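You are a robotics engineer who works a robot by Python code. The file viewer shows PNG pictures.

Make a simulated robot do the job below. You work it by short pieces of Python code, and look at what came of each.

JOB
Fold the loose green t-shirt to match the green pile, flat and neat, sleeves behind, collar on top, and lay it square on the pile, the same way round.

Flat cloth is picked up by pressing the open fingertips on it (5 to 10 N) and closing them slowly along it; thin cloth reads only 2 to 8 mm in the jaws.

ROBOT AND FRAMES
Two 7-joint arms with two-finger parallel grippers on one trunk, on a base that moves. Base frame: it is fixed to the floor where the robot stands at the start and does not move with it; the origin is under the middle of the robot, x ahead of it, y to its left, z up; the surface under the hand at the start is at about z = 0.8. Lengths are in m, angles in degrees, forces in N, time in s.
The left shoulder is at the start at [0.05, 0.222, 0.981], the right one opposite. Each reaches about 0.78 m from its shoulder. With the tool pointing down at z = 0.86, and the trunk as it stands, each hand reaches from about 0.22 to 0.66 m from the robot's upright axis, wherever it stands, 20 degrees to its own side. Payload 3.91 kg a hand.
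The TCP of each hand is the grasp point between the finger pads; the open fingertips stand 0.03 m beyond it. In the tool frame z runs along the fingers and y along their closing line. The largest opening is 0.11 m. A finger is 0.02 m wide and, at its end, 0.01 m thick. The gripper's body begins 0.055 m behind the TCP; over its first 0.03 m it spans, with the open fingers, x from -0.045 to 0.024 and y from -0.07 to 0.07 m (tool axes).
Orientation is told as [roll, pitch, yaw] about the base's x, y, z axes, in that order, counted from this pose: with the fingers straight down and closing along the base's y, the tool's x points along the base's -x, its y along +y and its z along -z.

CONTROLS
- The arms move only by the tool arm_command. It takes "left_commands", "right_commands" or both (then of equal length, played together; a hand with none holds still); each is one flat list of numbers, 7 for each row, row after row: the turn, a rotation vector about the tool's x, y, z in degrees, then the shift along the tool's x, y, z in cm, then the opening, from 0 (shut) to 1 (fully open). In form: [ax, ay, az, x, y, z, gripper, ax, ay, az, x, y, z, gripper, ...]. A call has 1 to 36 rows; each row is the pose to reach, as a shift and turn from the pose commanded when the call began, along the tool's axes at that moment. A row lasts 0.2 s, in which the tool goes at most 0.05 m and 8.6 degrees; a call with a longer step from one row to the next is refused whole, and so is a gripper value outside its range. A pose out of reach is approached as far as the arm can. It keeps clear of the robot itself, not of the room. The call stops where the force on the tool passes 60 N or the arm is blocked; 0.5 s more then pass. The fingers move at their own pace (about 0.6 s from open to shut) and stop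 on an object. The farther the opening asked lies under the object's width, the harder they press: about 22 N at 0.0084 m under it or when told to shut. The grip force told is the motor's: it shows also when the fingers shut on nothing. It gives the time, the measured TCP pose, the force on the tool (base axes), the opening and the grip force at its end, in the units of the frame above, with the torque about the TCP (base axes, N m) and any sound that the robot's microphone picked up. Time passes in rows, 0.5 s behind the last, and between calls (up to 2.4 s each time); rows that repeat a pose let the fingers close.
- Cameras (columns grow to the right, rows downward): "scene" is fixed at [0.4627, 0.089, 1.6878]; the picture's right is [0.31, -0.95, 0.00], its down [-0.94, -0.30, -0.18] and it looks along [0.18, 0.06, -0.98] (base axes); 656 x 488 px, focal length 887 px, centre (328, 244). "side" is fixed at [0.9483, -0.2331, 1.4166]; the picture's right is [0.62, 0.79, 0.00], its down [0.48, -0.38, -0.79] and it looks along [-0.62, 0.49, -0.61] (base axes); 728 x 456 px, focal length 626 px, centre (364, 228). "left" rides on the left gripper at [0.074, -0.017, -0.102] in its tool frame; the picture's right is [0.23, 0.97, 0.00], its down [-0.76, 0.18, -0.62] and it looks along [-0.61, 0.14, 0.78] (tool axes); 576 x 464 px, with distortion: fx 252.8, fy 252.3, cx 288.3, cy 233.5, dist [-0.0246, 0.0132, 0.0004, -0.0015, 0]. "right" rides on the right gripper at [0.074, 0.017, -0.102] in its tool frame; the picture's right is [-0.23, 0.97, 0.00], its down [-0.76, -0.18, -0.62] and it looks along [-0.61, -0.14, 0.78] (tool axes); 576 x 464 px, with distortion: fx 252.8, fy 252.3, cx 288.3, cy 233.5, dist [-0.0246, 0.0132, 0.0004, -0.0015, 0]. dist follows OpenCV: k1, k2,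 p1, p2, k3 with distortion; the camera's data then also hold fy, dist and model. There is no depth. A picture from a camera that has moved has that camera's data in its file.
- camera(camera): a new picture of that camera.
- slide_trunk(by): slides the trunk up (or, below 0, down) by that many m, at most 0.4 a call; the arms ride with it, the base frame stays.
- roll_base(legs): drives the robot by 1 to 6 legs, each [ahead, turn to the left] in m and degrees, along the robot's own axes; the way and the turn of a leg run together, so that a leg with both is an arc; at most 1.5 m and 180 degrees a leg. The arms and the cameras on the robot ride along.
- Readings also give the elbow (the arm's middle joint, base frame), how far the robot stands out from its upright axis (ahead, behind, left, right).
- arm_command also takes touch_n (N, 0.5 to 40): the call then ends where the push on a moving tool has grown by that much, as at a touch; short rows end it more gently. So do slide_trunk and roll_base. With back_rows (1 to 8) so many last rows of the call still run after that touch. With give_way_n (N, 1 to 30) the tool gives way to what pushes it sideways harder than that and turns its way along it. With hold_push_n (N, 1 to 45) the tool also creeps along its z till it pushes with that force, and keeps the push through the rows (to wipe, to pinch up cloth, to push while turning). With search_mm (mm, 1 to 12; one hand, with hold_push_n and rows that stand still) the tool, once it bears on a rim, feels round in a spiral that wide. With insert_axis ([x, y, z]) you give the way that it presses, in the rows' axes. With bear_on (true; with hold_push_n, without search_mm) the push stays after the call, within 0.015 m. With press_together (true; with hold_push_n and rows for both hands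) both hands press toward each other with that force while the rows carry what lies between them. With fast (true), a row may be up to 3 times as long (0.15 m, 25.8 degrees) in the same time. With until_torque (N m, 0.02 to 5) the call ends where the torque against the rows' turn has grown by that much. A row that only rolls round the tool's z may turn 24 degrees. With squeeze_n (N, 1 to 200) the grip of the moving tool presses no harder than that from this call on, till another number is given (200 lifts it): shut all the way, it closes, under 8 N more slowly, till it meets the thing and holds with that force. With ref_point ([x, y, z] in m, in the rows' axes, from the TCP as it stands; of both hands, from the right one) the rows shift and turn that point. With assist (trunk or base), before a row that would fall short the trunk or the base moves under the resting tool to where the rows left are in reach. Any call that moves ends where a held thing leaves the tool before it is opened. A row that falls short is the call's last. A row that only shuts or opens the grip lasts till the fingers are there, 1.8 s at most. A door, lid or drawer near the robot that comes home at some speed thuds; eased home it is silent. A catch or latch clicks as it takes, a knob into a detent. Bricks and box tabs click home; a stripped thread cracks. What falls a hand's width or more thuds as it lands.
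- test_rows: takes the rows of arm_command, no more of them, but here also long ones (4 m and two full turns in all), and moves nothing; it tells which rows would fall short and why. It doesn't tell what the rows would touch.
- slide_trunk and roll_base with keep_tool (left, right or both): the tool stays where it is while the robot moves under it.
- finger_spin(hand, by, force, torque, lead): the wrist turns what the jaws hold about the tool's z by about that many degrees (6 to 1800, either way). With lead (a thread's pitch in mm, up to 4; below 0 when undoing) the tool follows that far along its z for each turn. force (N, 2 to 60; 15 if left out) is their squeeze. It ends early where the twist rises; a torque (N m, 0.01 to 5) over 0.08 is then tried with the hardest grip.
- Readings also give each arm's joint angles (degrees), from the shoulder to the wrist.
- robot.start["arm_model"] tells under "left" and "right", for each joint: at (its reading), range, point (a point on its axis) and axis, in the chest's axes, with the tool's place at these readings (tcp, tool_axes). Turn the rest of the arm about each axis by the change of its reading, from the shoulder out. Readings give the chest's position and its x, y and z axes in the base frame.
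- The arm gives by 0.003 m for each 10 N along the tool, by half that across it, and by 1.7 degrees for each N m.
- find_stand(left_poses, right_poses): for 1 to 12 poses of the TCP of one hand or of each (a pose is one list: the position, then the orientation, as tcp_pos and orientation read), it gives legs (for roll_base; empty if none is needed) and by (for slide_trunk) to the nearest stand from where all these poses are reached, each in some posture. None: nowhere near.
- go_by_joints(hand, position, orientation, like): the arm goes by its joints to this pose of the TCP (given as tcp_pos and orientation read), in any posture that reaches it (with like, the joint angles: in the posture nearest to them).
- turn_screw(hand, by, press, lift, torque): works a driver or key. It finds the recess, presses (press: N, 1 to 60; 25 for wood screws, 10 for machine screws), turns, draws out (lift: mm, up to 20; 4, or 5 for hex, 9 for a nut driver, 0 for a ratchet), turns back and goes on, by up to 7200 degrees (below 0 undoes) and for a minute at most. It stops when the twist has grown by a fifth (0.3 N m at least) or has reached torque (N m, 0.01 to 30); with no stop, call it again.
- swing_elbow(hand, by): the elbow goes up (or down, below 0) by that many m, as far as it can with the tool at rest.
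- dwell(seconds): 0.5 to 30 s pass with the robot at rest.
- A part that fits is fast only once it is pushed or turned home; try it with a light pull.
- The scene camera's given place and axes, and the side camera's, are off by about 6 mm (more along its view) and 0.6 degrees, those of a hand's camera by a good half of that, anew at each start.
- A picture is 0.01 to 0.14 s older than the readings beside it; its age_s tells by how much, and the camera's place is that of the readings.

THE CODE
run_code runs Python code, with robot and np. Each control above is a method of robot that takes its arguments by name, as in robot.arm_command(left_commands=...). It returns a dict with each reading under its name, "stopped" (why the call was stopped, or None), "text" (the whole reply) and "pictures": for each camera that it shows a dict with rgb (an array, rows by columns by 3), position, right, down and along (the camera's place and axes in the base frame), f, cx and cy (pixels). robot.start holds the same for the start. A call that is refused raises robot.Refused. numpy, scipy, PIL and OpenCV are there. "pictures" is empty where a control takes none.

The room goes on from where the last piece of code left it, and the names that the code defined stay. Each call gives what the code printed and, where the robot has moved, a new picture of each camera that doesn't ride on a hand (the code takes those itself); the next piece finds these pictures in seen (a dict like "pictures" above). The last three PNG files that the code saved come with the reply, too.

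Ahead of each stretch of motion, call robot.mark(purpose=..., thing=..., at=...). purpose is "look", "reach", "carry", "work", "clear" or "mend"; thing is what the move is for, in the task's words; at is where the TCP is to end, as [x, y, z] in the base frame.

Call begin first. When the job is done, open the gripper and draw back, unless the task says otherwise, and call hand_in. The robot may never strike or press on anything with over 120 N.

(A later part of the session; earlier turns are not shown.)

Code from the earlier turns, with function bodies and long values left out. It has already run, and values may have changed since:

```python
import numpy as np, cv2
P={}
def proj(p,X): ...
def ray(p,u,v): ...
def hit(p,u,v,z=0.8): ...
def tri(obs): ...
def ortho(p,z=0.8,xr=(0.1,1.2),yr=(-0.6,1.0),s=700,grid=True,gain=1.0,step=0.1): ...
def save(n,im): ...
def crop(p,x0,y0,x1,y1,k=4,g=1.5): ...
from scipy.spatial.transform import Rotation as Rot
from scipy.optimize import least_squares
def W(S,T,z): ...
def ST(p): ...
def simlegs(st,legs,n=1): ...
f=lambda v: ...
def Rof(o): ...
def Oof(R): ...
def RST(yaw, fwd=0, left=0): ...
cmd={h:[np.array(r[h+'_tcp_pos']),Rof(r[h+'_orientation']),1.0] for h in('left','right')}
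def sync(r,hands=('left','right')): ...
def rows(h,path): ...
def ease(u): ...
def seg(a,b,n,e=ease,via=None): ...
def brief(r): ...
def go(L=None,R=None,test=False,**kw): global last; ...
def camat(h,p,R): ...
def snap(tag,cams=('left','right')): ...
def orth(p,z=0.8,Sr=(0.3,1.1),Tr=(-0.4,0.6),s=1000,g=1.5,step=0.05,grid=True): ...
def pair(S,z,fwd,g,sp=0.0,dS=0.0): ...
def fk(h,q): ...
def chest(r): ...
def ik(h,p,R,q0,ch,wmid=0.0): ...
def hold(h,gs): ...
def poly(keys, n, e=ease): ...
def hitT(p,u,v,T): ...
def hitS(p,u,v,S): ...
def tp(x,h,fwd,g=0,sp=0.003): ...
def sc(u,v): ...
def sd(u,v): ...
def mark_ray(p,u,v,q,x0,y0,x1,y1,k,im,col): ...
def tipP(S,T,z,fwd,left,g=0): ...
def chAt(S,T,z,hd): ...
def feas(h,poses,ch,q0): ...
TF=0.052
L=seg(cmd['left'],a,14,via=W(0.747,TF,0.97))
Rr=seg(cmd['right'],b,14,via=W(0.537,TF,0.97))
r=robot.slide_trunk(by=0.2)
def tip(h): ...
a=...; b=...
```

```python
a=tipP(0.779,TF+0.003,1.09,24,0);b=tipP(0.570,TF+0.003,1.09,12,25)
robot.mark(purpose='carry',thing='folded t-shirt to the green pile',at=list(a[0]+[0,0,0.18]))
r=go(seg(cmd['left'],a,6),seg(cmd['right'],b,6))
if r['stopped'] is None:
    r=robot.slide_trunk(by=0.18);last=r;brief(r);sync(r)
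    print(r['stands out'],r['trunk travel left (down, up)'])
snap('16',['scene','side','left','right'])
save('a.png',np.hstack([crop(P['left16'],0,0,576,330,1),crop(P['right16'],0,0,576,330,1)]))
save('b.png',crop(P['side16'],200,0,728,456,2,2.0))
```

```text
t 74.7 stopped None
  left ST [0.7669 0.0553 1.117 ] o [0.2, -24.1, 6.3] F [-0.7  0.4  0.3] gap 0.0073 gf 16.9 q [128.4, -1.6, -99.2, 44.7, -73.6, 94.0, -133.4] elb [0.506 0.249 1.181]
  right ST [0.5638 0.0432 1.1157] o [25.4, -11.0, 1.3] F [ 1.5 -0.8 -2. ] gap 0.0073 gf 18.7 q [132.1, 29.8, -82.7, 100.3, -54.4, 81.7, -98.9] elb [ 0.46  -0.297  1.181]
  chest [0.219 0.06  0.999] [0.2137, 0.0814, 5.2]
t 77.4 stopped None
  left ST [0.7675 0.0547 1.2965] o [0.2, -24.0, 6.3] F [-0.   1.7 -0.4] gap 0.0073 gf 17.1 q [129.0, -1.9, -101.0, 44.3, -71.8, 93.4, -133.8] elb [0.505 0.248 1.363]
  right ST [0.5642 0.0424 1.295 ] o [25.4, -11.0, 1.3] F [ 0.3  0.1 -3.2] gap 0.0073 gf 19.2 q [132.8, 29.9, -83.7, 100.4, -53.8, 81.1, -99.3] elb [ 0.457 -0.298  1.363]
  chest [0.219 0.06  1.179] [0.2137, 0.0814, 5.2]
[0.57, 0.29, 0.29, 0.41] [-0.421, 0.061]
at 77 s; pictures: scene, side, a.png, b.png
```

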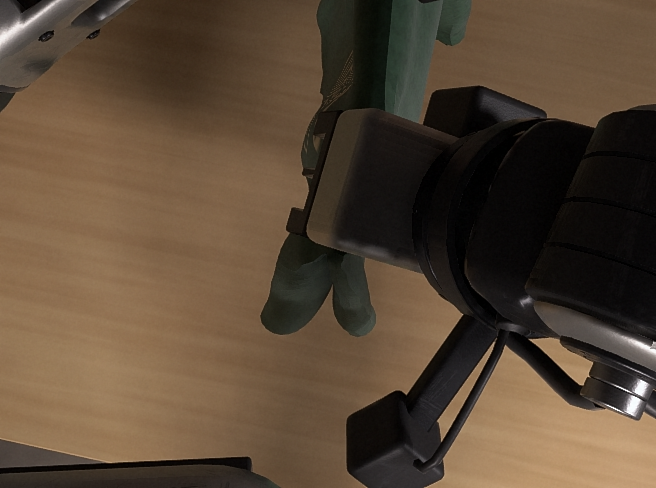

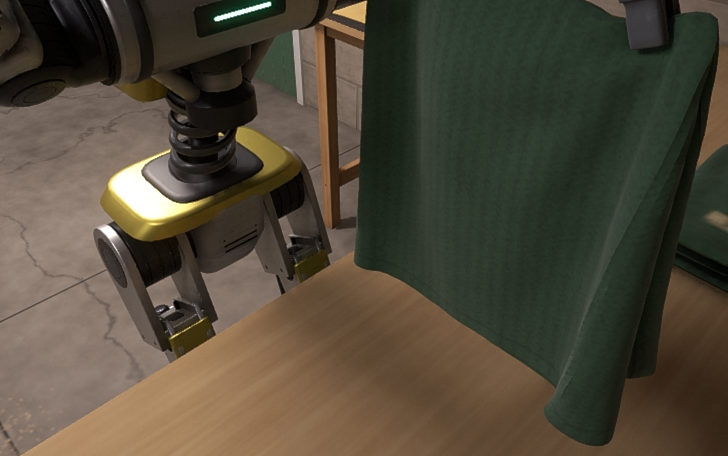

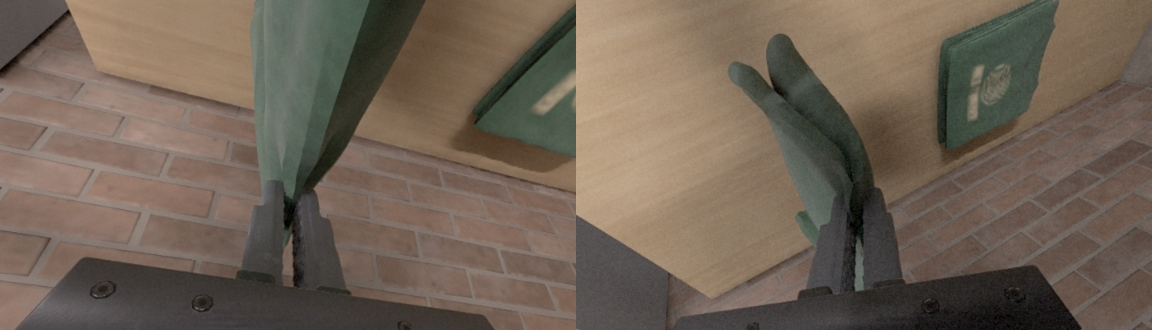

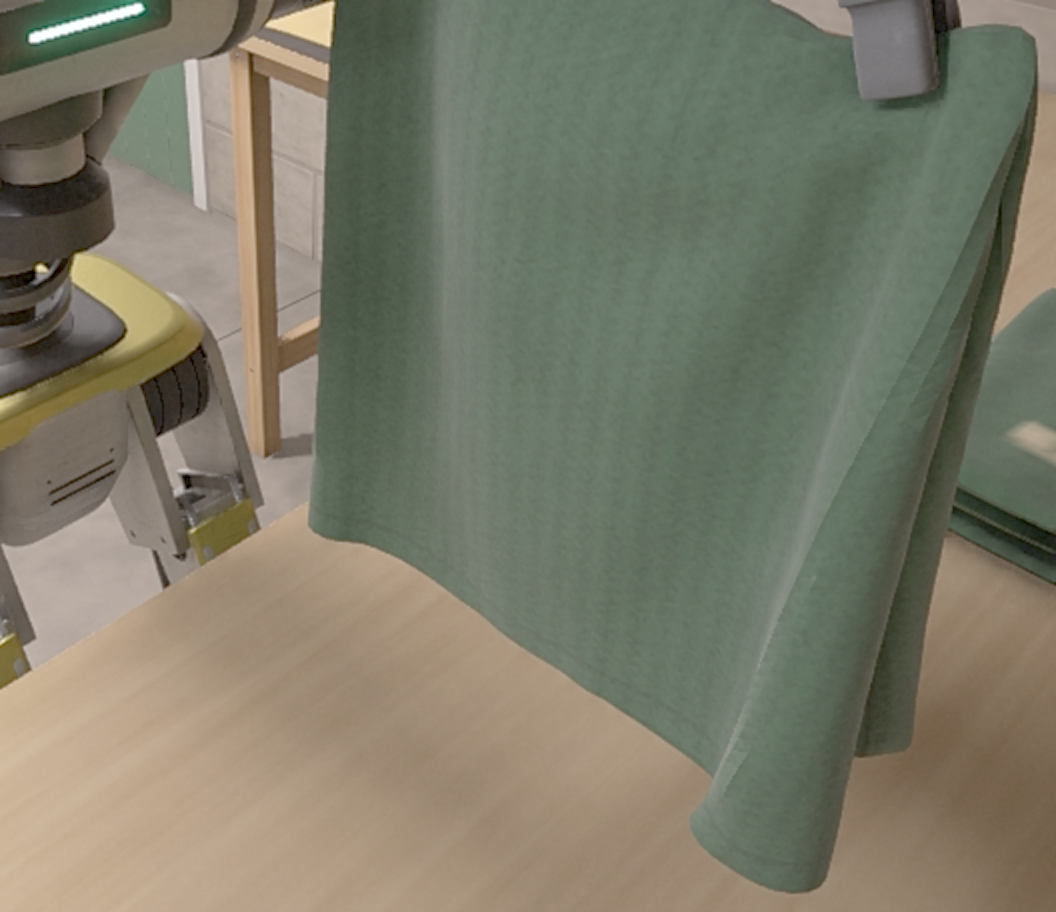

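```python
for z in [0.65,0.7,0.72,0.75,0.78]:
    print(z,[np.round(ST(hit(P['side16'],u,v,z))[:2]-[0.219,0.06],3) for u,v in [(137,240),(297,178),(101,205),(225,212)]])
for z in [0.4,0.45,0.5,0.55]:
    print('knee',z,[np.round(ST(hit(P['side16'],u,v,z))[:2]-[0.219,0.06],3) for u,v in [(190,335),(312,265),(165,350),(328,252)]])
print('hem',[np.round(hitT(P['side16'],u,v,T),3) for u,v,T in[(356,262,0.03),(480,335,0.04),(600,444,0.0),(652,375,0.09)]])
X,e=tri([(P['side16'],590,445),(P['scene16'],455,44)]);print(ST(X),e)
st=last['robot x, y, heading']
goal=np.r_[W(0.27,0.51,0)[:2],6.2]
def f(v): return (simlegs(st,[[v[0],89],[v[1],0],[0.18*np.pi/2,v[2]]])[-1]-goal)*[1,1,0.01]
v=least_squares(f,[-0.19,0.4,-88]).x;print(v)
tr=simlegs(st,[[v[0],89],[v[1],0],[0.18*np.pi/2,v[2]]],10)
cs=np.array([[0.06,0.2],[0.06,-0.2],[-0.29,0.2],[-0.29,-0.2]])
ext=np.array([[ST([x+c[0]*np.cos(np.radians(h))-c[1]*np.sin(np.radians(h)),y+c[0]*np.sin(np.radians(h))+c[1]*np.cos(np.radians(h)),0])[:2] for c in cs] for x,y,h in tr])
print(ext.reshape(-1,2).max(0),ext.reshape(-1,2).min(0))
```

```text
0.65 [array([-0.286, -0.048]), array([-0.238,  0.314]), array([-0.445, -0.045]), array([-0.243,  0.127])]
0.7 [array([-0.222, -0.071]), array([-0.177,  0.267]), array([-0.371, -0.067]), array([-0.182,  0.093])]
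0.72 [array([-0.196, -0.08 ]), array([-0.152,  0.249]), array([-0.341, -0.077]), array([-0.157,  0.079])]
0.75 [array([-0.158, -0.093]), array([-0.116,  0.221]), array([-0.296, -0.09 ]), array([-0.12 ,  0.059])]
0.78 [array([-0.119, -0.107]), array([-0.079,  0.194]), array([-0.251, -0.104]), array([-0.084,  0.038])]
knee 0.4 [array([-0.228, -0.015]), array([-0.218,  0.323]), array([-0.228, -0.076]), array([-0.227,  0.384])]
knee 0.45 [array([-0.183, -0.034]), array([-0.173,  0.288]), array([-0.183, -0.091]), array([-0.182,  0.346])]
knee 0.5 [array([-0.137, -0.052]), array([-0.128,  0.253]), array([-0.137, -0.107]), array([-0.136,  0.308])]
knee 0.55 [array([-0.091, -0.071]), array([-0.083,  0.218]), array([-0.092, -0.123]), array([-0.091,  0.27 ])]
hem [array([0.532, 0.03 , 0.955]), array([0.697, 0.04 , 0.957]), array([0.844, 0.   , 0.976]), array([0.842, 0.09 , 0.981])]
[0.82108463 0.00222636 0.94576909] [array([-21.2,   1.3]), array([ -7.8, -17.7])]
[ -0.22878827   0.41686826 -88.        ]
[0.33200187 0.71465778] [-0.23342383 -0.3841565 ]
at 77 s; pictures: none, as the robot has not moved
```

```python
robot.mark(purpose='carry',thing='folded t-shirt to the green pile',at=list(W(0.82,0.505,1.296)))
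r=robot.roll_base(legs=[[-0.20,89.0],[0.405,0.0]]);last=r;brief(r);sync(r)
snap('17',['left','right'])
save('a.png',np.hstack([crop(P['left17'],0,0,576,330,1),crop(P['right17'],0,0,576,330,1)]))
st=r['robot x, y, heading'];print(ST([st[0],st[1],0]),st[2]-6.2)
```

```text
t 84.0 stopped None
  left ST [0.1426 0.8916 1.2966] o [0.2, -24.0, 93.4] F [-1.  -0.6 -0.1] gap 0.007 gf 15.6 q [129.1, -1.8, -100.9, 44.4, -71.8, 93.4, -133.9] elb [-0.063  0.639  1.363]
  right ST [0.1448 0.6883 1.2962] o [25.5, -10.9, 88.4] F [-1.1  1.3 -1.6] gap 0.007 gf 18.5 q [132.9, 29.9, -83.6, 100.2, -53.7, 81.3, -99.3] elb [0.48  0.564 1.363]
  chest [0.111 0.344 1.179] [0.0737, 0.3539, 92.6]
[0.1114899  0.34387047 0.        ] 86.39999999999999
at 84 s; pictures: scene, side, a.png
```

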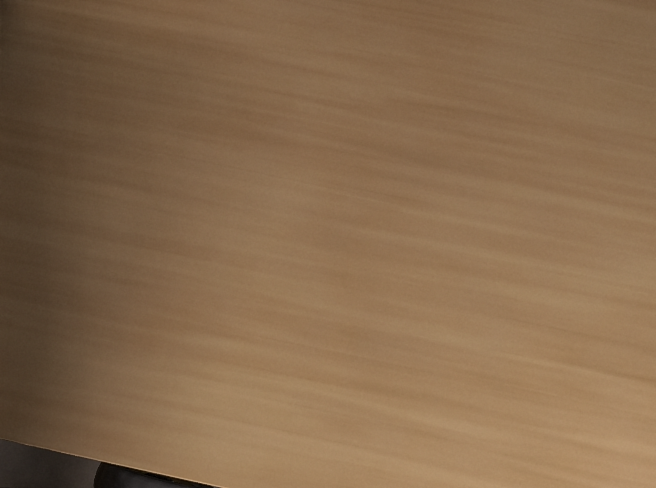

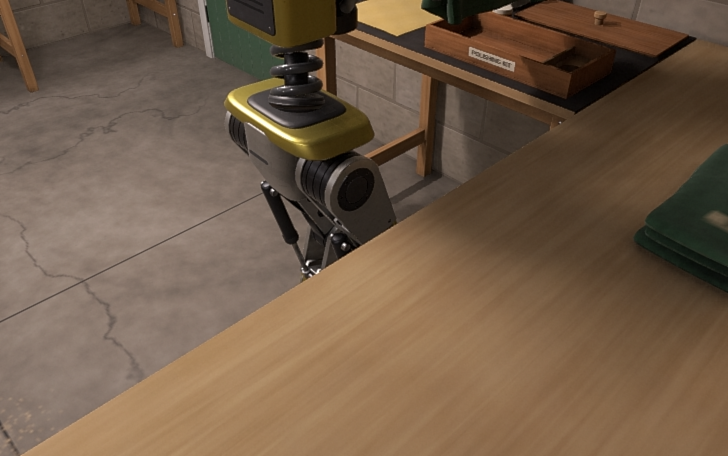

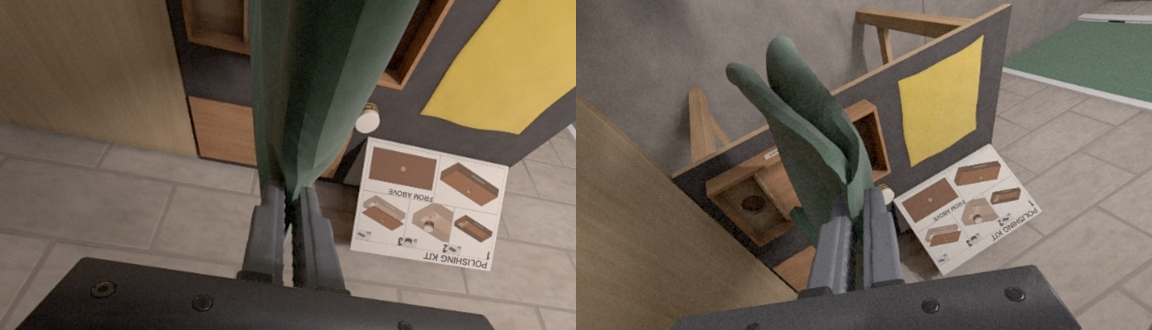

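```python
r=robot.roll_base(legs=[[0.254,-87.5]]);last=r;brief(r);sync(r)
snap('18',['left','right','side'])
save('a.png',np.vstack([crop(P['left18'],0,0,576,300,2),crop(P['right18'],0,0,576,300,2)]))
st=r['robot x, y, heading'];print(ST([st[0],st[1],0]),st[2]-6.2,tip('left'),tip('right'))
```

```text
t 89.6 stopped None
  left ST [0.8242 0.5142 1.2966] o [0.2, -24.0, 7.9] F [-1.6  0.3 -1.2] gap 0.0066 gf 15.2 q [129.0, -1.8, -100.8, 44.4, -71.9, 93.4, -134.2] elb [0.555 0.698 1.363]
  right ST [0.6213 0.4953 1.2964] o [25.5, -11.0, 2.8] F [-0.2  0.3 -2.7] gap 0.007 gf 18.6 q [133.0, 29.9, -83.6, 100.3, -53.9, 81.2, -98.9] elb [0.525 0.151 1.364]
  chest [0.275 0.5   1.179] [0.2149, 0.5243, 7.3]
[0.2702671  0.49802429 0.        ] 1.0999999999999996 [0.83634727 0.51466616 1.2691938 ] [0.62724912 0.50788041 1.26981993]
at 90 s; pictures: scene, side, a.png
```

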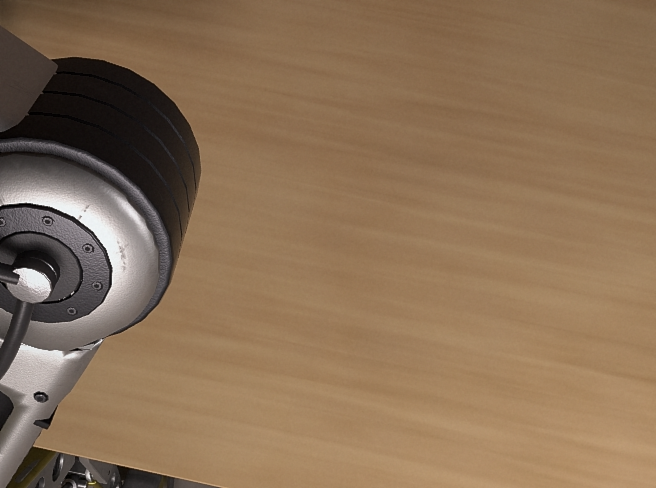

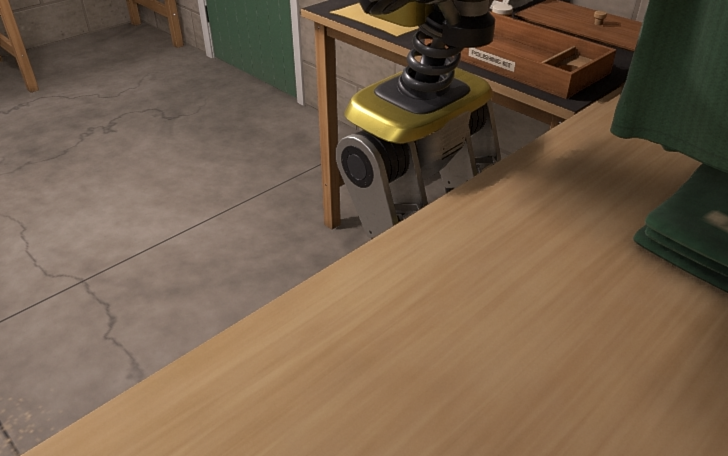

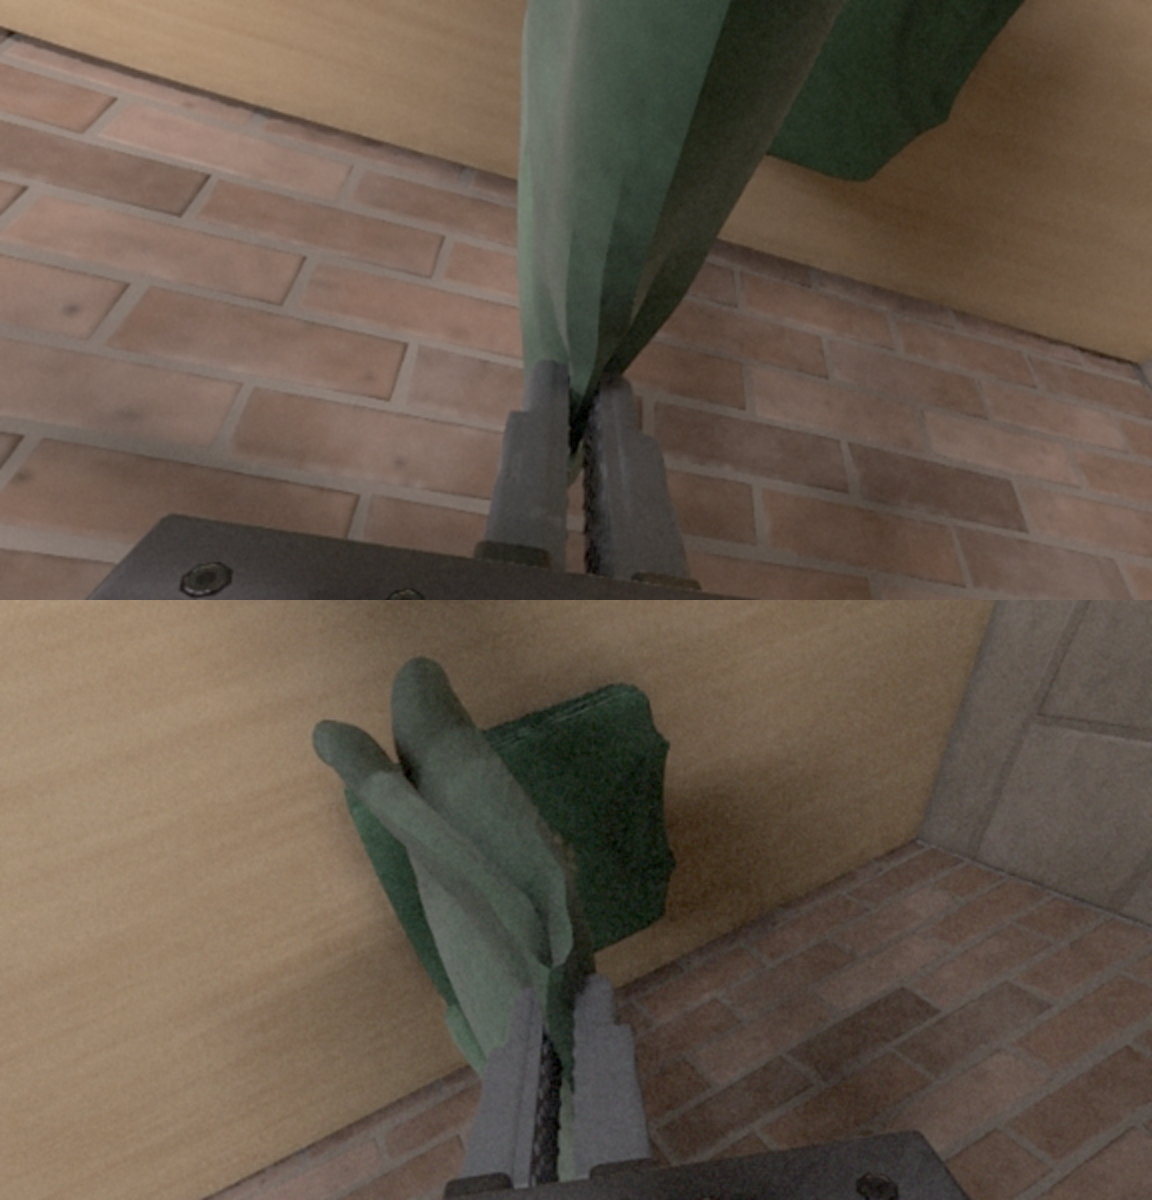

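```python
OB={'logo':[('scene',205,160),('side',550,344),('left',269,273),('right',516,201),('left1',218,188.5),('right1',455,94.5)],
'arm':[('scene',227,418),('side',367,279),('left',233,167),('right',481,45)],
'hem':[('right',175,158),('right2',196,170),('right3',147,240)],
'nk':[('side',581,246),('left',366,256.5),('left1',345,172)],
'fk':[('scene',30,52),('side',681,296),('left1',320,241)],
'p_nc':[('left2',315,207),('left',521,305),('left1',525,252),('right18',320,46)],
'p_nt':[('left2',290.5,214.5),('right18',334.5,72.5),('left',514,316),('left1',513,271)],
'p_ft':[('left2',229,215.5),('right18',337.5,131),('left18',474,60)],
'p_fc':[('left2',198,210),('right18',332,157),('left18',434,89)],
'p_nf':[('left2',306,27),('side',646,219),('right16',370,41)],
'p_ff':[('left2',106,48),('right16',371,148),('left16',476,123)]}
cams=['scene','side','left','right']
def cname(k): return k.rstrip('0123456789')
def corr(p,d):
    M=np.stack([p['right'],p['down'],p['along']],1); M2=M@Rot.from_rotvec(d[:3]).as_matrix()
    q=dict(p); q['position']=p['position']+M@d[3:]; q['right'],q['down'],q['along']=M2.T; return q
names=list(OB); X0=[tri([(P[c],u,v) for c,u,v in OB[n]])[0] for n in names]
def res(x):
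    D=x[:24].reshape(4,6); Xs=x[24:].reshape(-1,3); o=[]
    for n,X in zip(names,Xs):
        for c,u,v in OB[n]: o+=list((proj(corr(P[c],D[cams.index(cname(c))]),X)-[u,v])/(1.5 if n[0]=='p' else 0.8))
        if n[0]!='p': o.append((X[2]-0.802)/0.001)
    for i in range(4):
        k=1 if i<2 else 0.6
        o+=list(D[i,:3]/(np.radians(0.6)*k))+list(D[i,3:]/(0.005*k))
    return np.array(o)
s=least_squares(res,np.r_[np.zeros(24),np.ravel(X0)],loss='soft_l1')
DC=dict(zip(cams,s.x[:24].reshape(4,6)))
for c in cams: print(c,np.round(np.degrees(DC[c][:3]),2),np.round(DC[c][3:],4))
for n,X in zip(names,s.x[24:].reshape(-1,3)): print(n,np.round(ST(X),4),[np.round(proj(corr(P[c],DC[cname(c)]),X)-[u,v],1).tolist() for c,u,v in OB[n]])
def C(k): return corr(P[k],DC[cname(k)])
print('strip edges at the pinch',ST(hit(C('left12'),290,231,0.808)),ST(hit(C('right12'),290,135,0.808)))
save('a.png',orth(C('left2'),0.853,(0.62,1.0),(0.44,0.9),2000))
```

```text
scene [ 0.28 -0.08  0.15] [-0.0009 -0.0017  0.002 ]
side [-0.09  0.16 -0.05] [0.0018 0.0015 0.0039]
left [ 0.05 -0.02  0.29] [-0.0003 -0.0007  0.0013]
right [-0.13  0.04  0.61] [ 0.0004 -0.0048 -0.0017]
logo [0.6994 0.2174 0.8025] [[0.1, 0.0], [-0.2, 0.4], [0.2, -0.0], [-0.6, -0.3], [0.2, 0.8], [0.5, -0.1]]
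arm [0.4487 0.1378 0.802 ] [[-0.1, -0.1], [0.7, -0.1], [-0.9, -0.5], [-0.1, -0.1]]
hem [ 0.4443 -0.2752  0.802 ] [[-0.5, 0.2], [-0.1, -0.4], [0.0, -0.0]]
nk [0.6234 0.424  0.8018] [[-0.1, -0.3], [0.5, -0.3], [-0.6, 0.4]]
fk [0.7783 0.4263 0.8018] [[-0.0, 0.1], [0.2, -0.2], [-0.3, -0.0]]
p_nc [0.6794 0.7909 0.8604] [[0.5, -0.5], [-0.6, -0.2], [0.7, -0.0], [0.4, 0.7]]
p_nt [0.7396 0.8284 0.8478] [[-0.8, -0.6], [-0.2, -0.7], [-0.3, 0.0], [0.6, 0.5]]
p_ft [0.8884 0.8342 0.8433] [[-0.1, -0.5], [1.3, 0.4], [-0.1, -0.4]]
p_fc [0.9476 0.7989 0.856 ] [[0.6, -0.3], [0.2, 0.6], [0.0, 0.1]]
p_nf [0.6815 0.4847 0.851 ] [[0.3, 0.3], [-1.6, 0.8], [6.7, 7.4]]
p_ff [0.9477 0.4829 0.8457] [[1.2, -0.7], [0.8, 1.0], [-0.3, 1.1]]
strip edges at the pinch [0.79184154 0.06093542 0.808     ] [0.50599395 0.06229736 0.808     ]
at 90 s; pictures: a.png
```

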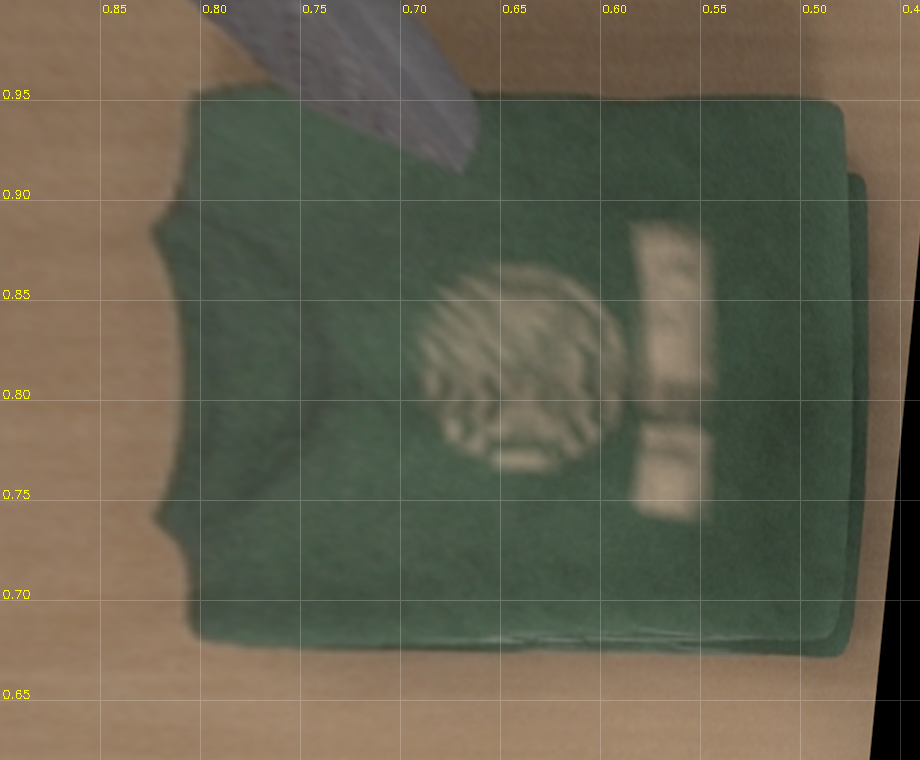

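```python
SL,SR=0.921,0.711
def two(T,z,fl,ll,fr,lr,g=0,dS=0.0): return tipP(SL+dS,T,z,fl,ll,g),tipP(SR+dS,T,z,fr,lr,g)
k1=[two(0.68,1.258,26,8,12,35,dS=-0.035),two(0.82,1.235,27,16,12,48,dS=-0.005),two(0.862,1.212,27,19,12,53),two(0.875,1.18,27,20,12,55),two(0.872,1.152,27,20,12,55)]
k2=[two(0.79,1.148,27,17,12,47),two(0.75,1.122,27,16,12,44),two(0.63,1.005,28,12,12,34),two(0.515,0.89,28,8,12,25),two(0.492,0.873,28,8,12,24)]
L1=poly([cmd['left']]+[k[0] for k in k1],18);R1=poly([cmd['right']]+[k[1] for k in k1],18)
go(L1,R1,test=True)
go([k[0] for k in k1+k2],[k[1] for k in k1+k2],test=True)
ch=chest(last)
for h,i in(('left',0),('right',1)):
    for o in feas(h,[k[i] for k in k1+k2],ch,last[h+'_joint angles']): print(h,o)
```

```text
right hand would fall short: row 15, 16, 17 (row 15: the arm would meet the robot's body; short by 0.018 m and 1.0 degrees; another posture of the arm reaches the last pose; with assist the robot looks for a place from which the rows are in reach)
right hand would fall short: row 3, 4 (row 3: joint 2 at its end (1 is at the shoulder); short by 0.009 m and 1.0 degrees; another posture of the arm reaches the last pose; with assist the robot looks for a place from which the rows are in reach)
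left (0.547, 0.0, [127, 16, -105, 50, -80, 91, -151])
left (0.553, 0.0, [123, 26, -108, 47, -89, 87, -167])
left (0.55, 0.02, [122, 29, -112, 49, -90, 83, -170])
left (0.539, 0.0, [120, 33, -112, 54, -93, 80, -167])
left (0.53, 0.0, [119, 35, -114, 59, -93, 77, -164])
left (0.523, 0.0, [116, 29, -107, 62, -96, 81, -154])
left (0.517, 0.0, [113, 26, -107, 64, -97, 80, -148])
left (0.514, 0.0, [105, 13, -114, 66, -98, 68, -128])
left (0.558, 0.0, [88, -6, -113, 44, -104, 62, -123])
left (0.571, 0.0, [84, -12, -112, 35, -105, 61, -126])
right (0.482, 0.0, [121, 3, -78, 77, -70, 72, -93])
right (0.543, 0.0, [119, -18, -87, 53, -65, 52, -100])
right (0.555, 0.97, [115, -21, -90, 52, -67, 42, -98])
right (0.552, 1.28, [109, -21, -90, 55, -75, 37, -94])
right (0.544, 0.82, [105, -21, -90, 56, -80, 36, -93])
right (0.501, 0.0, [111, -9, -93, 71, -76, 43, -91])
right (0.475, 0.0, [109, -3, -94, 80, -80, 44, -89])
right (0.408, 0.0, [99, 15, -100, 100, -95, 47, -86])
right (0.378, 0.0, [86, 30, -104, 108, -108, 50, -92])
right (0.375, 0.0, [84, 33, -104, 108, -110, 50, -95])
at 92 s; pictures: scene, side
```

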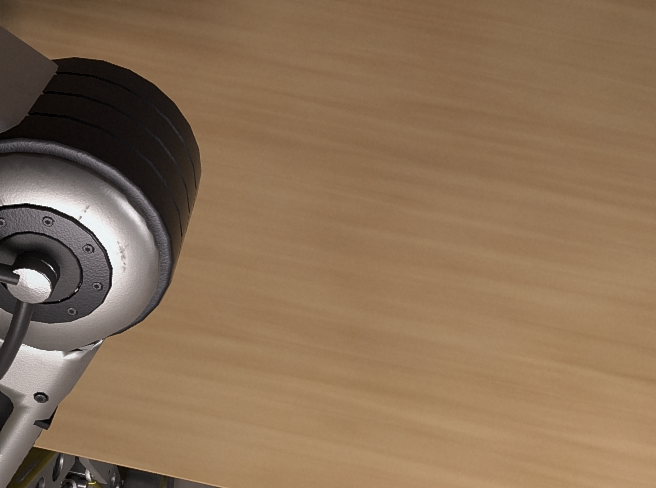

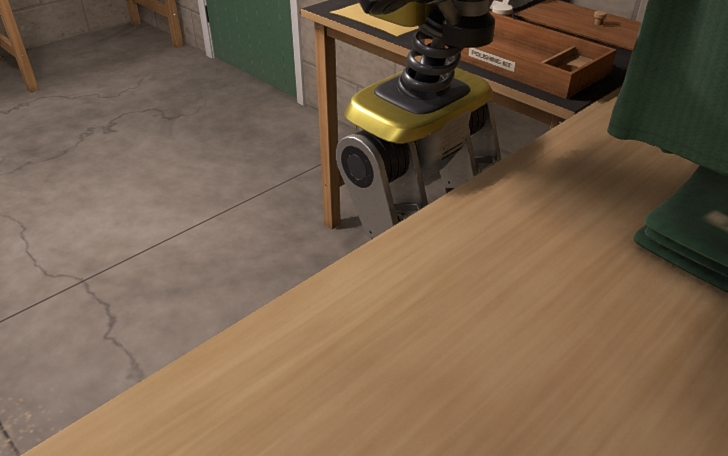

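```python
for (fr,lr,Tm) in [(8,62,0.865),(6,66,0.865),(8,62,0.855),(10,60,0.85)]:
    k1=[two(0.68,1.258,26,8,11,40,dS=-0.03),two(Tm-0.05,1.235,27,16,fr,lr-6,dS=-0.002),two(Tm-0.012,1.212,27,19,fr,lr-1),two(Tm,1.18,27,20,fr,lr),two(Tm-0.002,1.152,27,20,fr,lr)]
    L1=poly([cmd['left']]+[k[0] for k in k1],18);R1=poly([cmd['right']]+[k[1] for k in k1],18)
    k2=[two(0.79,1.148,27,17,10,50),two(0.75,1.122,27,16,10,45),two(0.63,1.005,28,12,11,34),two(0.515,0.89,28,8,12,25),two(0.492,0.873,28,8,12,24)]
    L2=poly([L1[-1]]+[k[0] for k in k2],18);R2=poly([R1[-1]]+[k[1] for k in k2],18)
    print(fr,lr,Tm);go(L1+L2,R1+R2,test=True)
```

```text
8 62 0.865
every row is in reach
6 66 0.865
every row is in reach
8 62 0.855
every row is in reach
10 60 0.85
every row is in reach
at 92 s; pictures: scene, side
```

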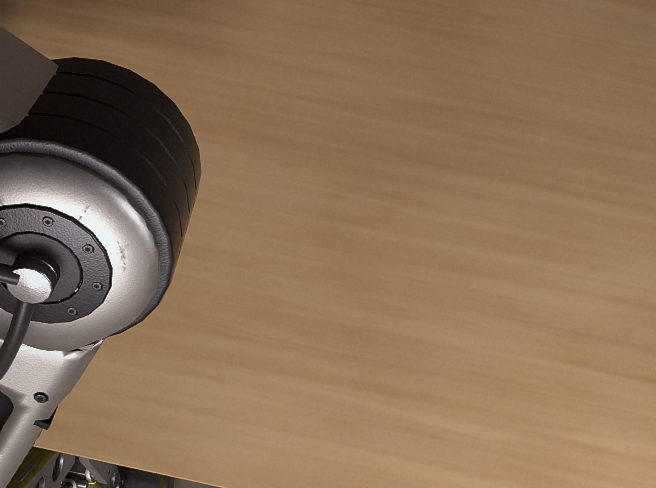

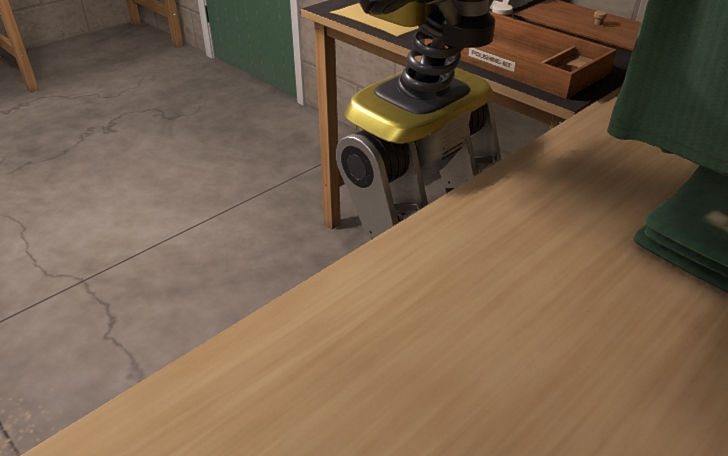

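```python
fr,lr,Tm=8,62,0.865
k1=[two(0.68,1.258,26,8,11,40,dS=-0.03),two(Tm-0.05,1.235,27,16,fr,lr-6,dS=-0.002),two(Tm-0.012,1.215,27,19,fr,lr-1),two(Tm,1.18,27,20,fr,lr),two(Tm-0.002,1.15,27,20,fr,lr)]
L1=poly([cmd['left']]+[k[0] for k in k1],22);R1=poly([cmd['right']]+[k[1] for k in k1],22)
robot.mark(purpose='carry',thing='folded t-shirt to the green pile',at=list(L1[-1][0]))
r=go(L1,R1)
snap('19',['left','right','side'])
save('a.png',np.vstack([crop(P['left19'],0,0,576,300,2),crop(P['right19'],0,0,576,300,2)]))
save('b.png',crop(P['side19'],560,0,728,310,3.5,2))
```

```text
t 96.7 stopped None
  left ST [0.9068 0.8542 1.1749] o [22.3, -25.0, -3.7] F [-1.6 -0.7  0.3] gap 0.0066 gf 15.4 q [119.6, 33.9, -115.7, 59.7, -92.4, 76.4, -162.4] elb [0.547 0.878 1.299]
  right ST [0.7067 0.8368 1.1637] o [62.0, -3.8, -1.0] F [ 2.1  2.1 -2.5] gap 0.007 gf 18.6 q [102.6, -18.0, -91.4, 58.2, -70.6, 30.0, -101.5] elb [0.597 0.395 1.239]
  chest [0.275 0.501 1.179] [0.215, 0.5243, 7.3]
at 97 s; pictures: scene, side, a.png, b.png
```

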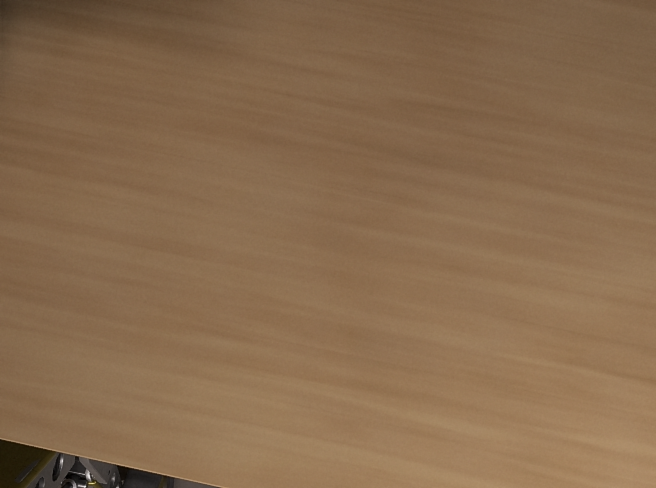

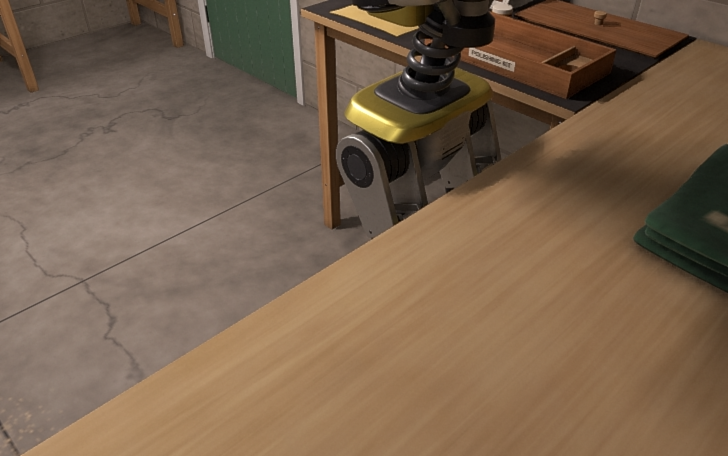

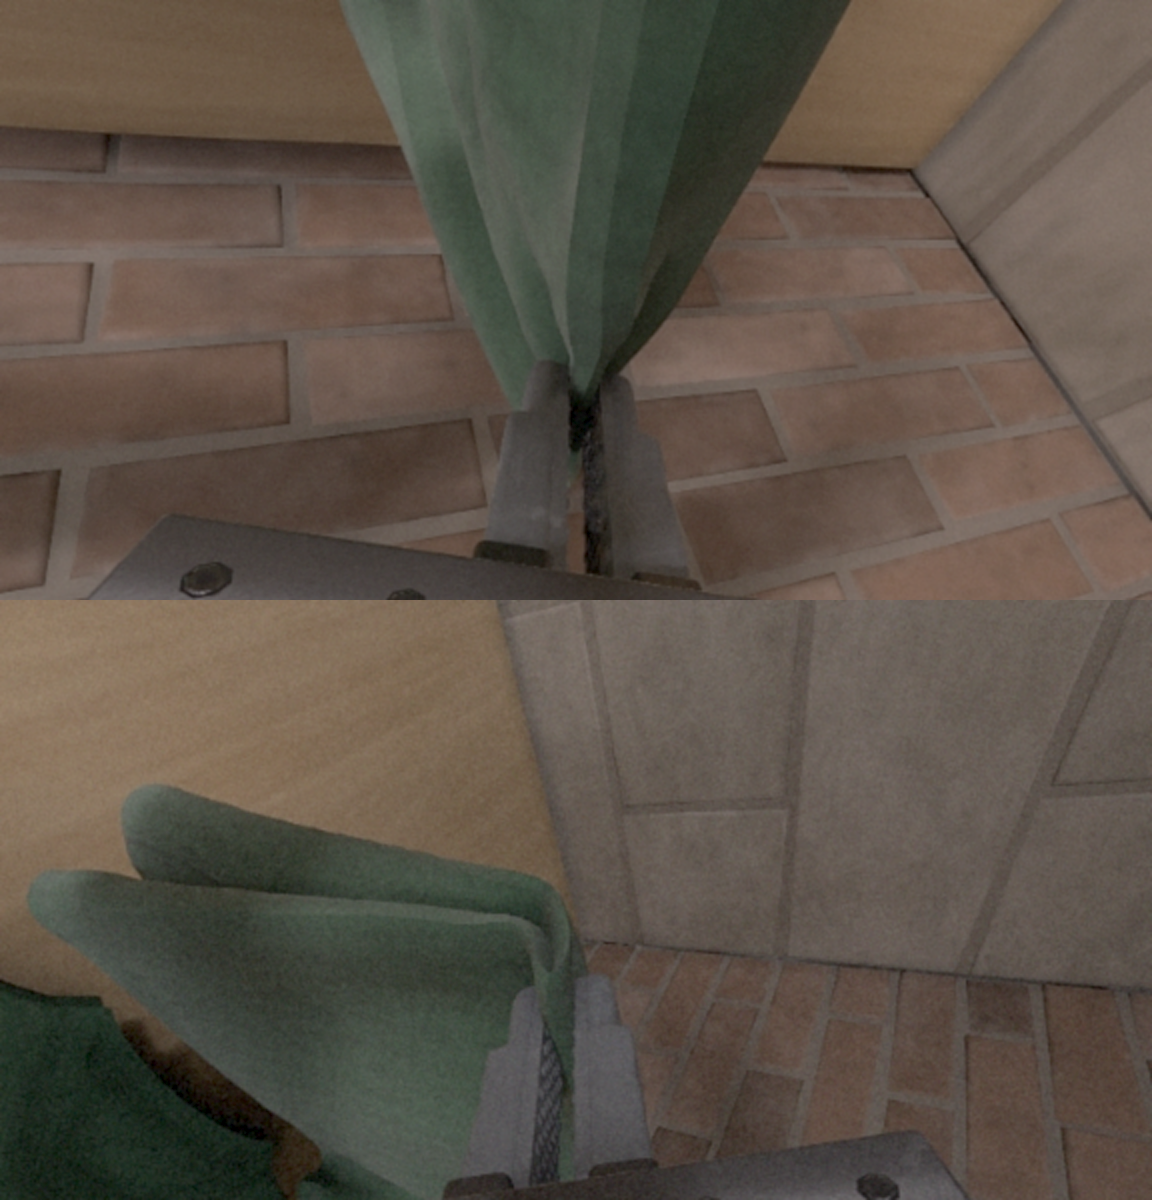

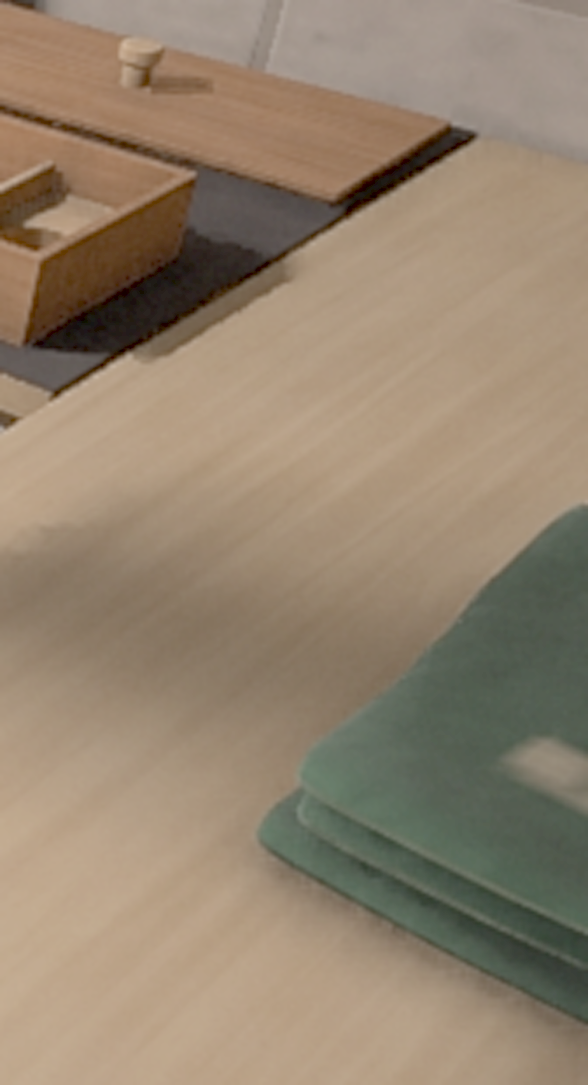

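```python
print('hem near',ST(hit(C('right19'),20,146,0.84)),'shoulder near',ST(hit(C('right19'),70,98,0.84)),'pile tips',ST(hit(C('right19'),51,199,0.847)),ST(hit(C('right19'),136,272,0.845)))
k2=[two(0.785,1.146,27,17,10,50),two(0.745,1.12,27,16,10,45),two(0.625,1.003,28,12,11,34),two(0.518,0.897,28,8,12,25),two(0.497,0.879,28,8,12,24)]
L2=poly([cmd['left']]+[k[0] for k in k2],26);R2=poly([cmd['right']]+[k[1] for k in k2],26)
go(L2,R2,test=True)
robot.mark(purpose='carry',thing='lay the folded t-shirt on the green pile',at=list(L2[-1][0]))
r=go(L2,R2)
snap('20',['left','right','side'])
save('a.png',np.vstack([crop(P['left20'],0,0,576,300,2),crop(P['right20'],0,0,576,300,2)]))
save('b.png',crop(P['side20'],560,0,728,310,3.5,2))
```

```text
hem near [0.67556961 0.8578429  0.84      ] shoulder near [0.65805417 0.93299249 0.84      ] pile tips [0.72977715 0.83643062 0.847     ] [0.88117585 0.83533438 0.845     ]
every row is in reach
t 103.1 stopped None
  left ST [0.9066 0.4935 0.9062] o [9.2, -27.7, 2.0] F [-1.   2.2  2.9] gap 0.0066 gf 15.2 q [86.9, -11.3, -116.8, 37.3, -99.5, 60.0, -124.6] elb [0.61  0.652 1.155]
  right ST [0.7045 0.4852 0.9065] o [24.3, -11.1, 1.5] F [-0.7  1.7 -1.5] gap 0.007 gf 18.4 q [103.6, 24.3, -126.9, 108.4, -101.9, 32.1, -86.7] elb [0.604 0.176 1.233]
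  chest [0.275 0.501 1.18 ] [0.215, 0.5243, 7.3]
at 103 s; pictures: scene, side, a.png, b.png
```

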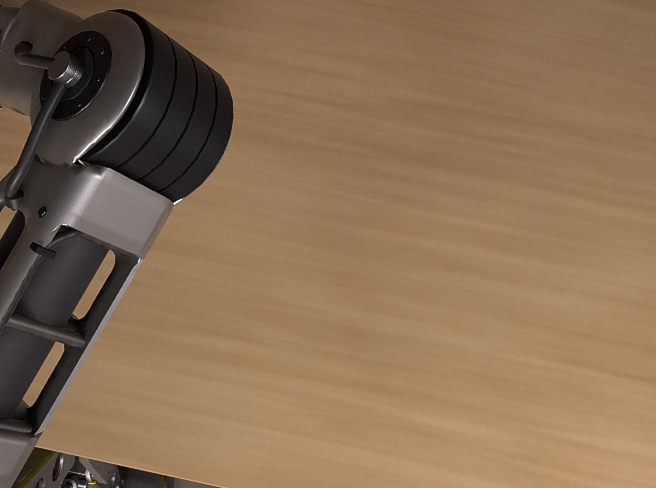

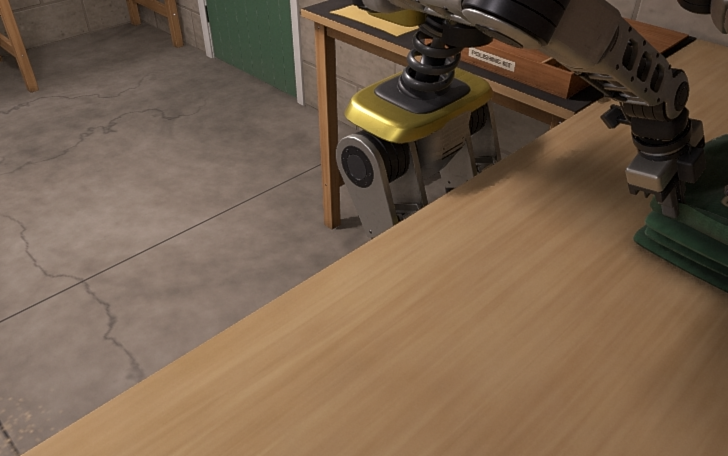

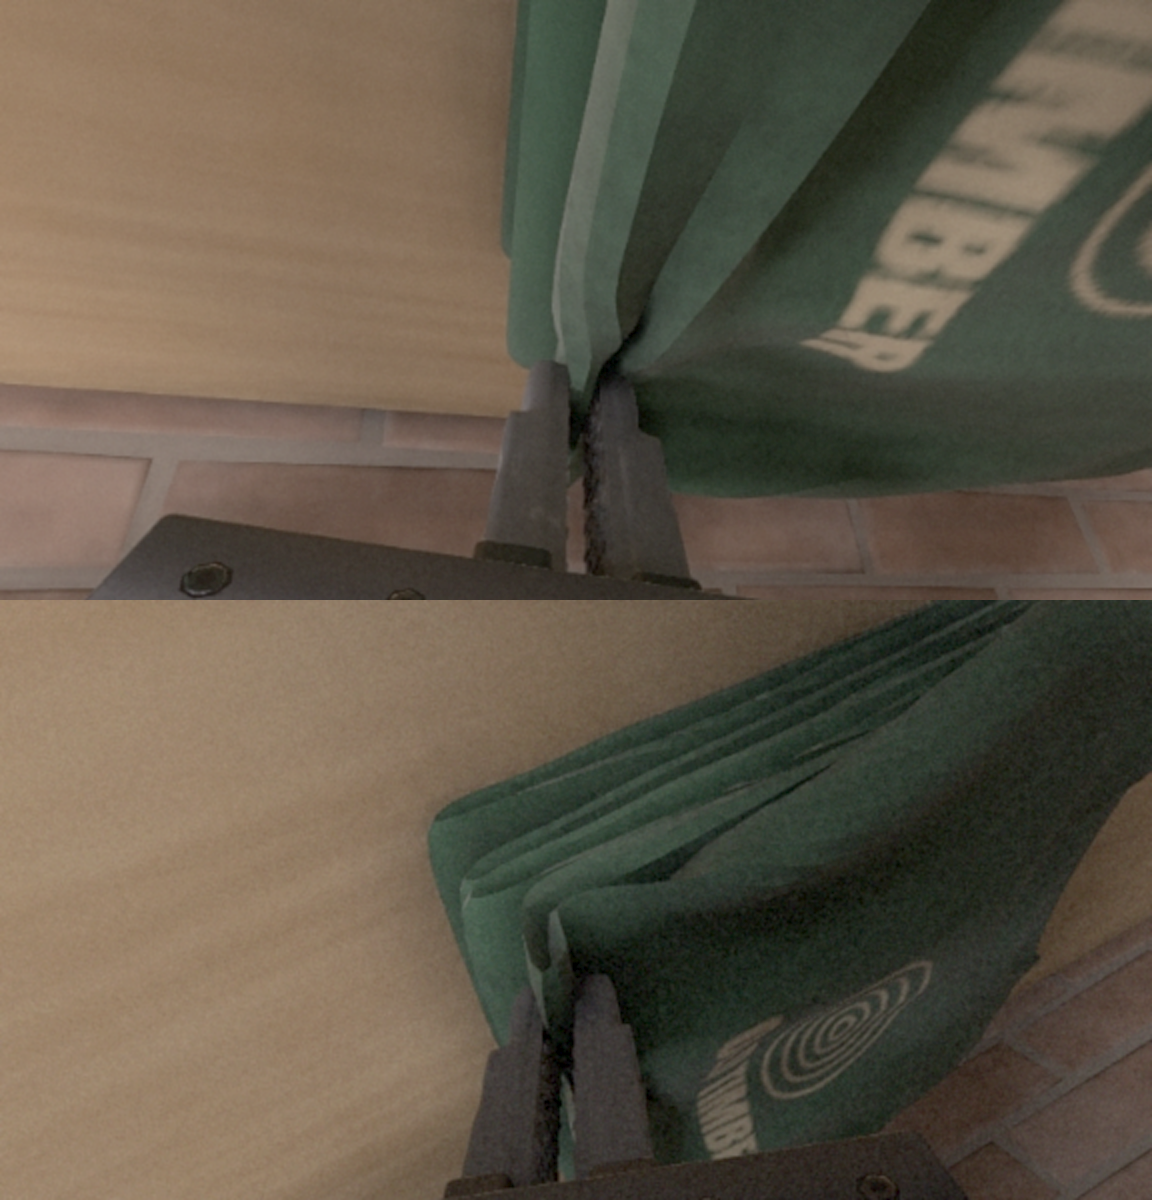

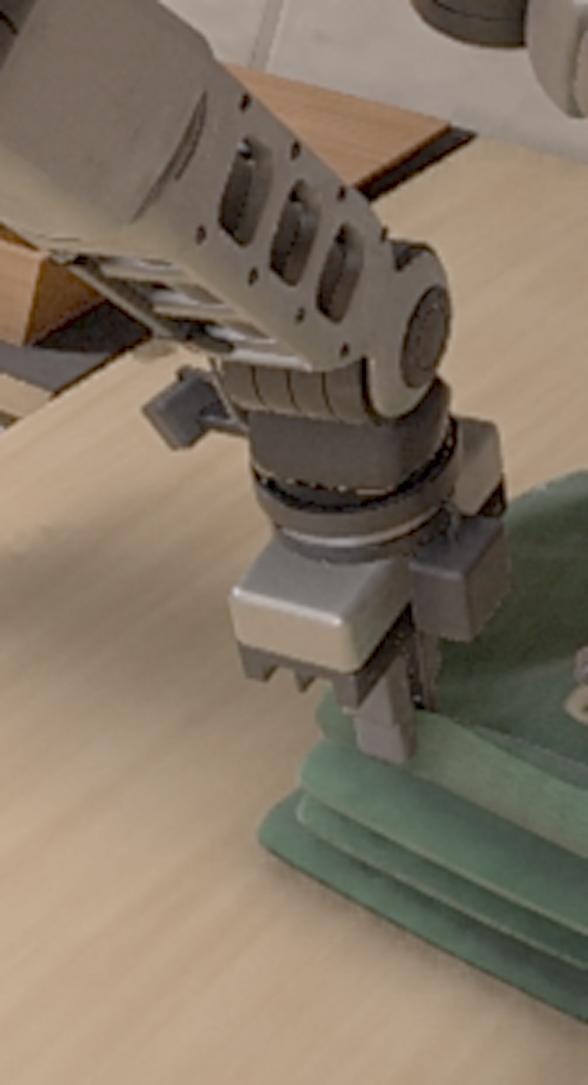

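```python
save('a.png',np.hstack([orth(C('right20'),0.885,(0.6,1.02),(0.42,0.92),1300),orth(C('left20'),0.885,(0.6,1.02),(0.42,0.92),1300)]))
save('b.png',crop(P['right20'],300,0,576,290,4,2.2))
X,e=tri([(C('right20'),421,211),(C('side20'),733,203)]);print(ST(X),e)
for z in(0.87,0.88,0.89): print(z,'logo',np.round(ST(hit(C('right20'),421,211,z)),3),'neck tip',np.round(ST(hit(C('right20'),517,182,z)),3),'R',np.round(ST(hit(C('left20'),402,172,z)),3))
```

```text
[0.76532679 0.58589048 0.88852943] [array([-17.6,  -5. ]), array([ 5.5, -8. ])]
0.87 logo [0.82  0.634 0.87 ] neck tip [0.884 0.811 0.87 ] R [0.898 0.558 0.87 ]
0.88 logo [0.802 0.62  0.88 ] neck tip [0.861 0.782 0.88 ] R [0.886 0.548 0.88 ]
0.89 logo [0.784 0.607 0.89 ] neck tip [0.838 0.754 0.89 ] R [0.874 0.537 0.89 ]
at 103 s; pictures: a.png, b.png
```

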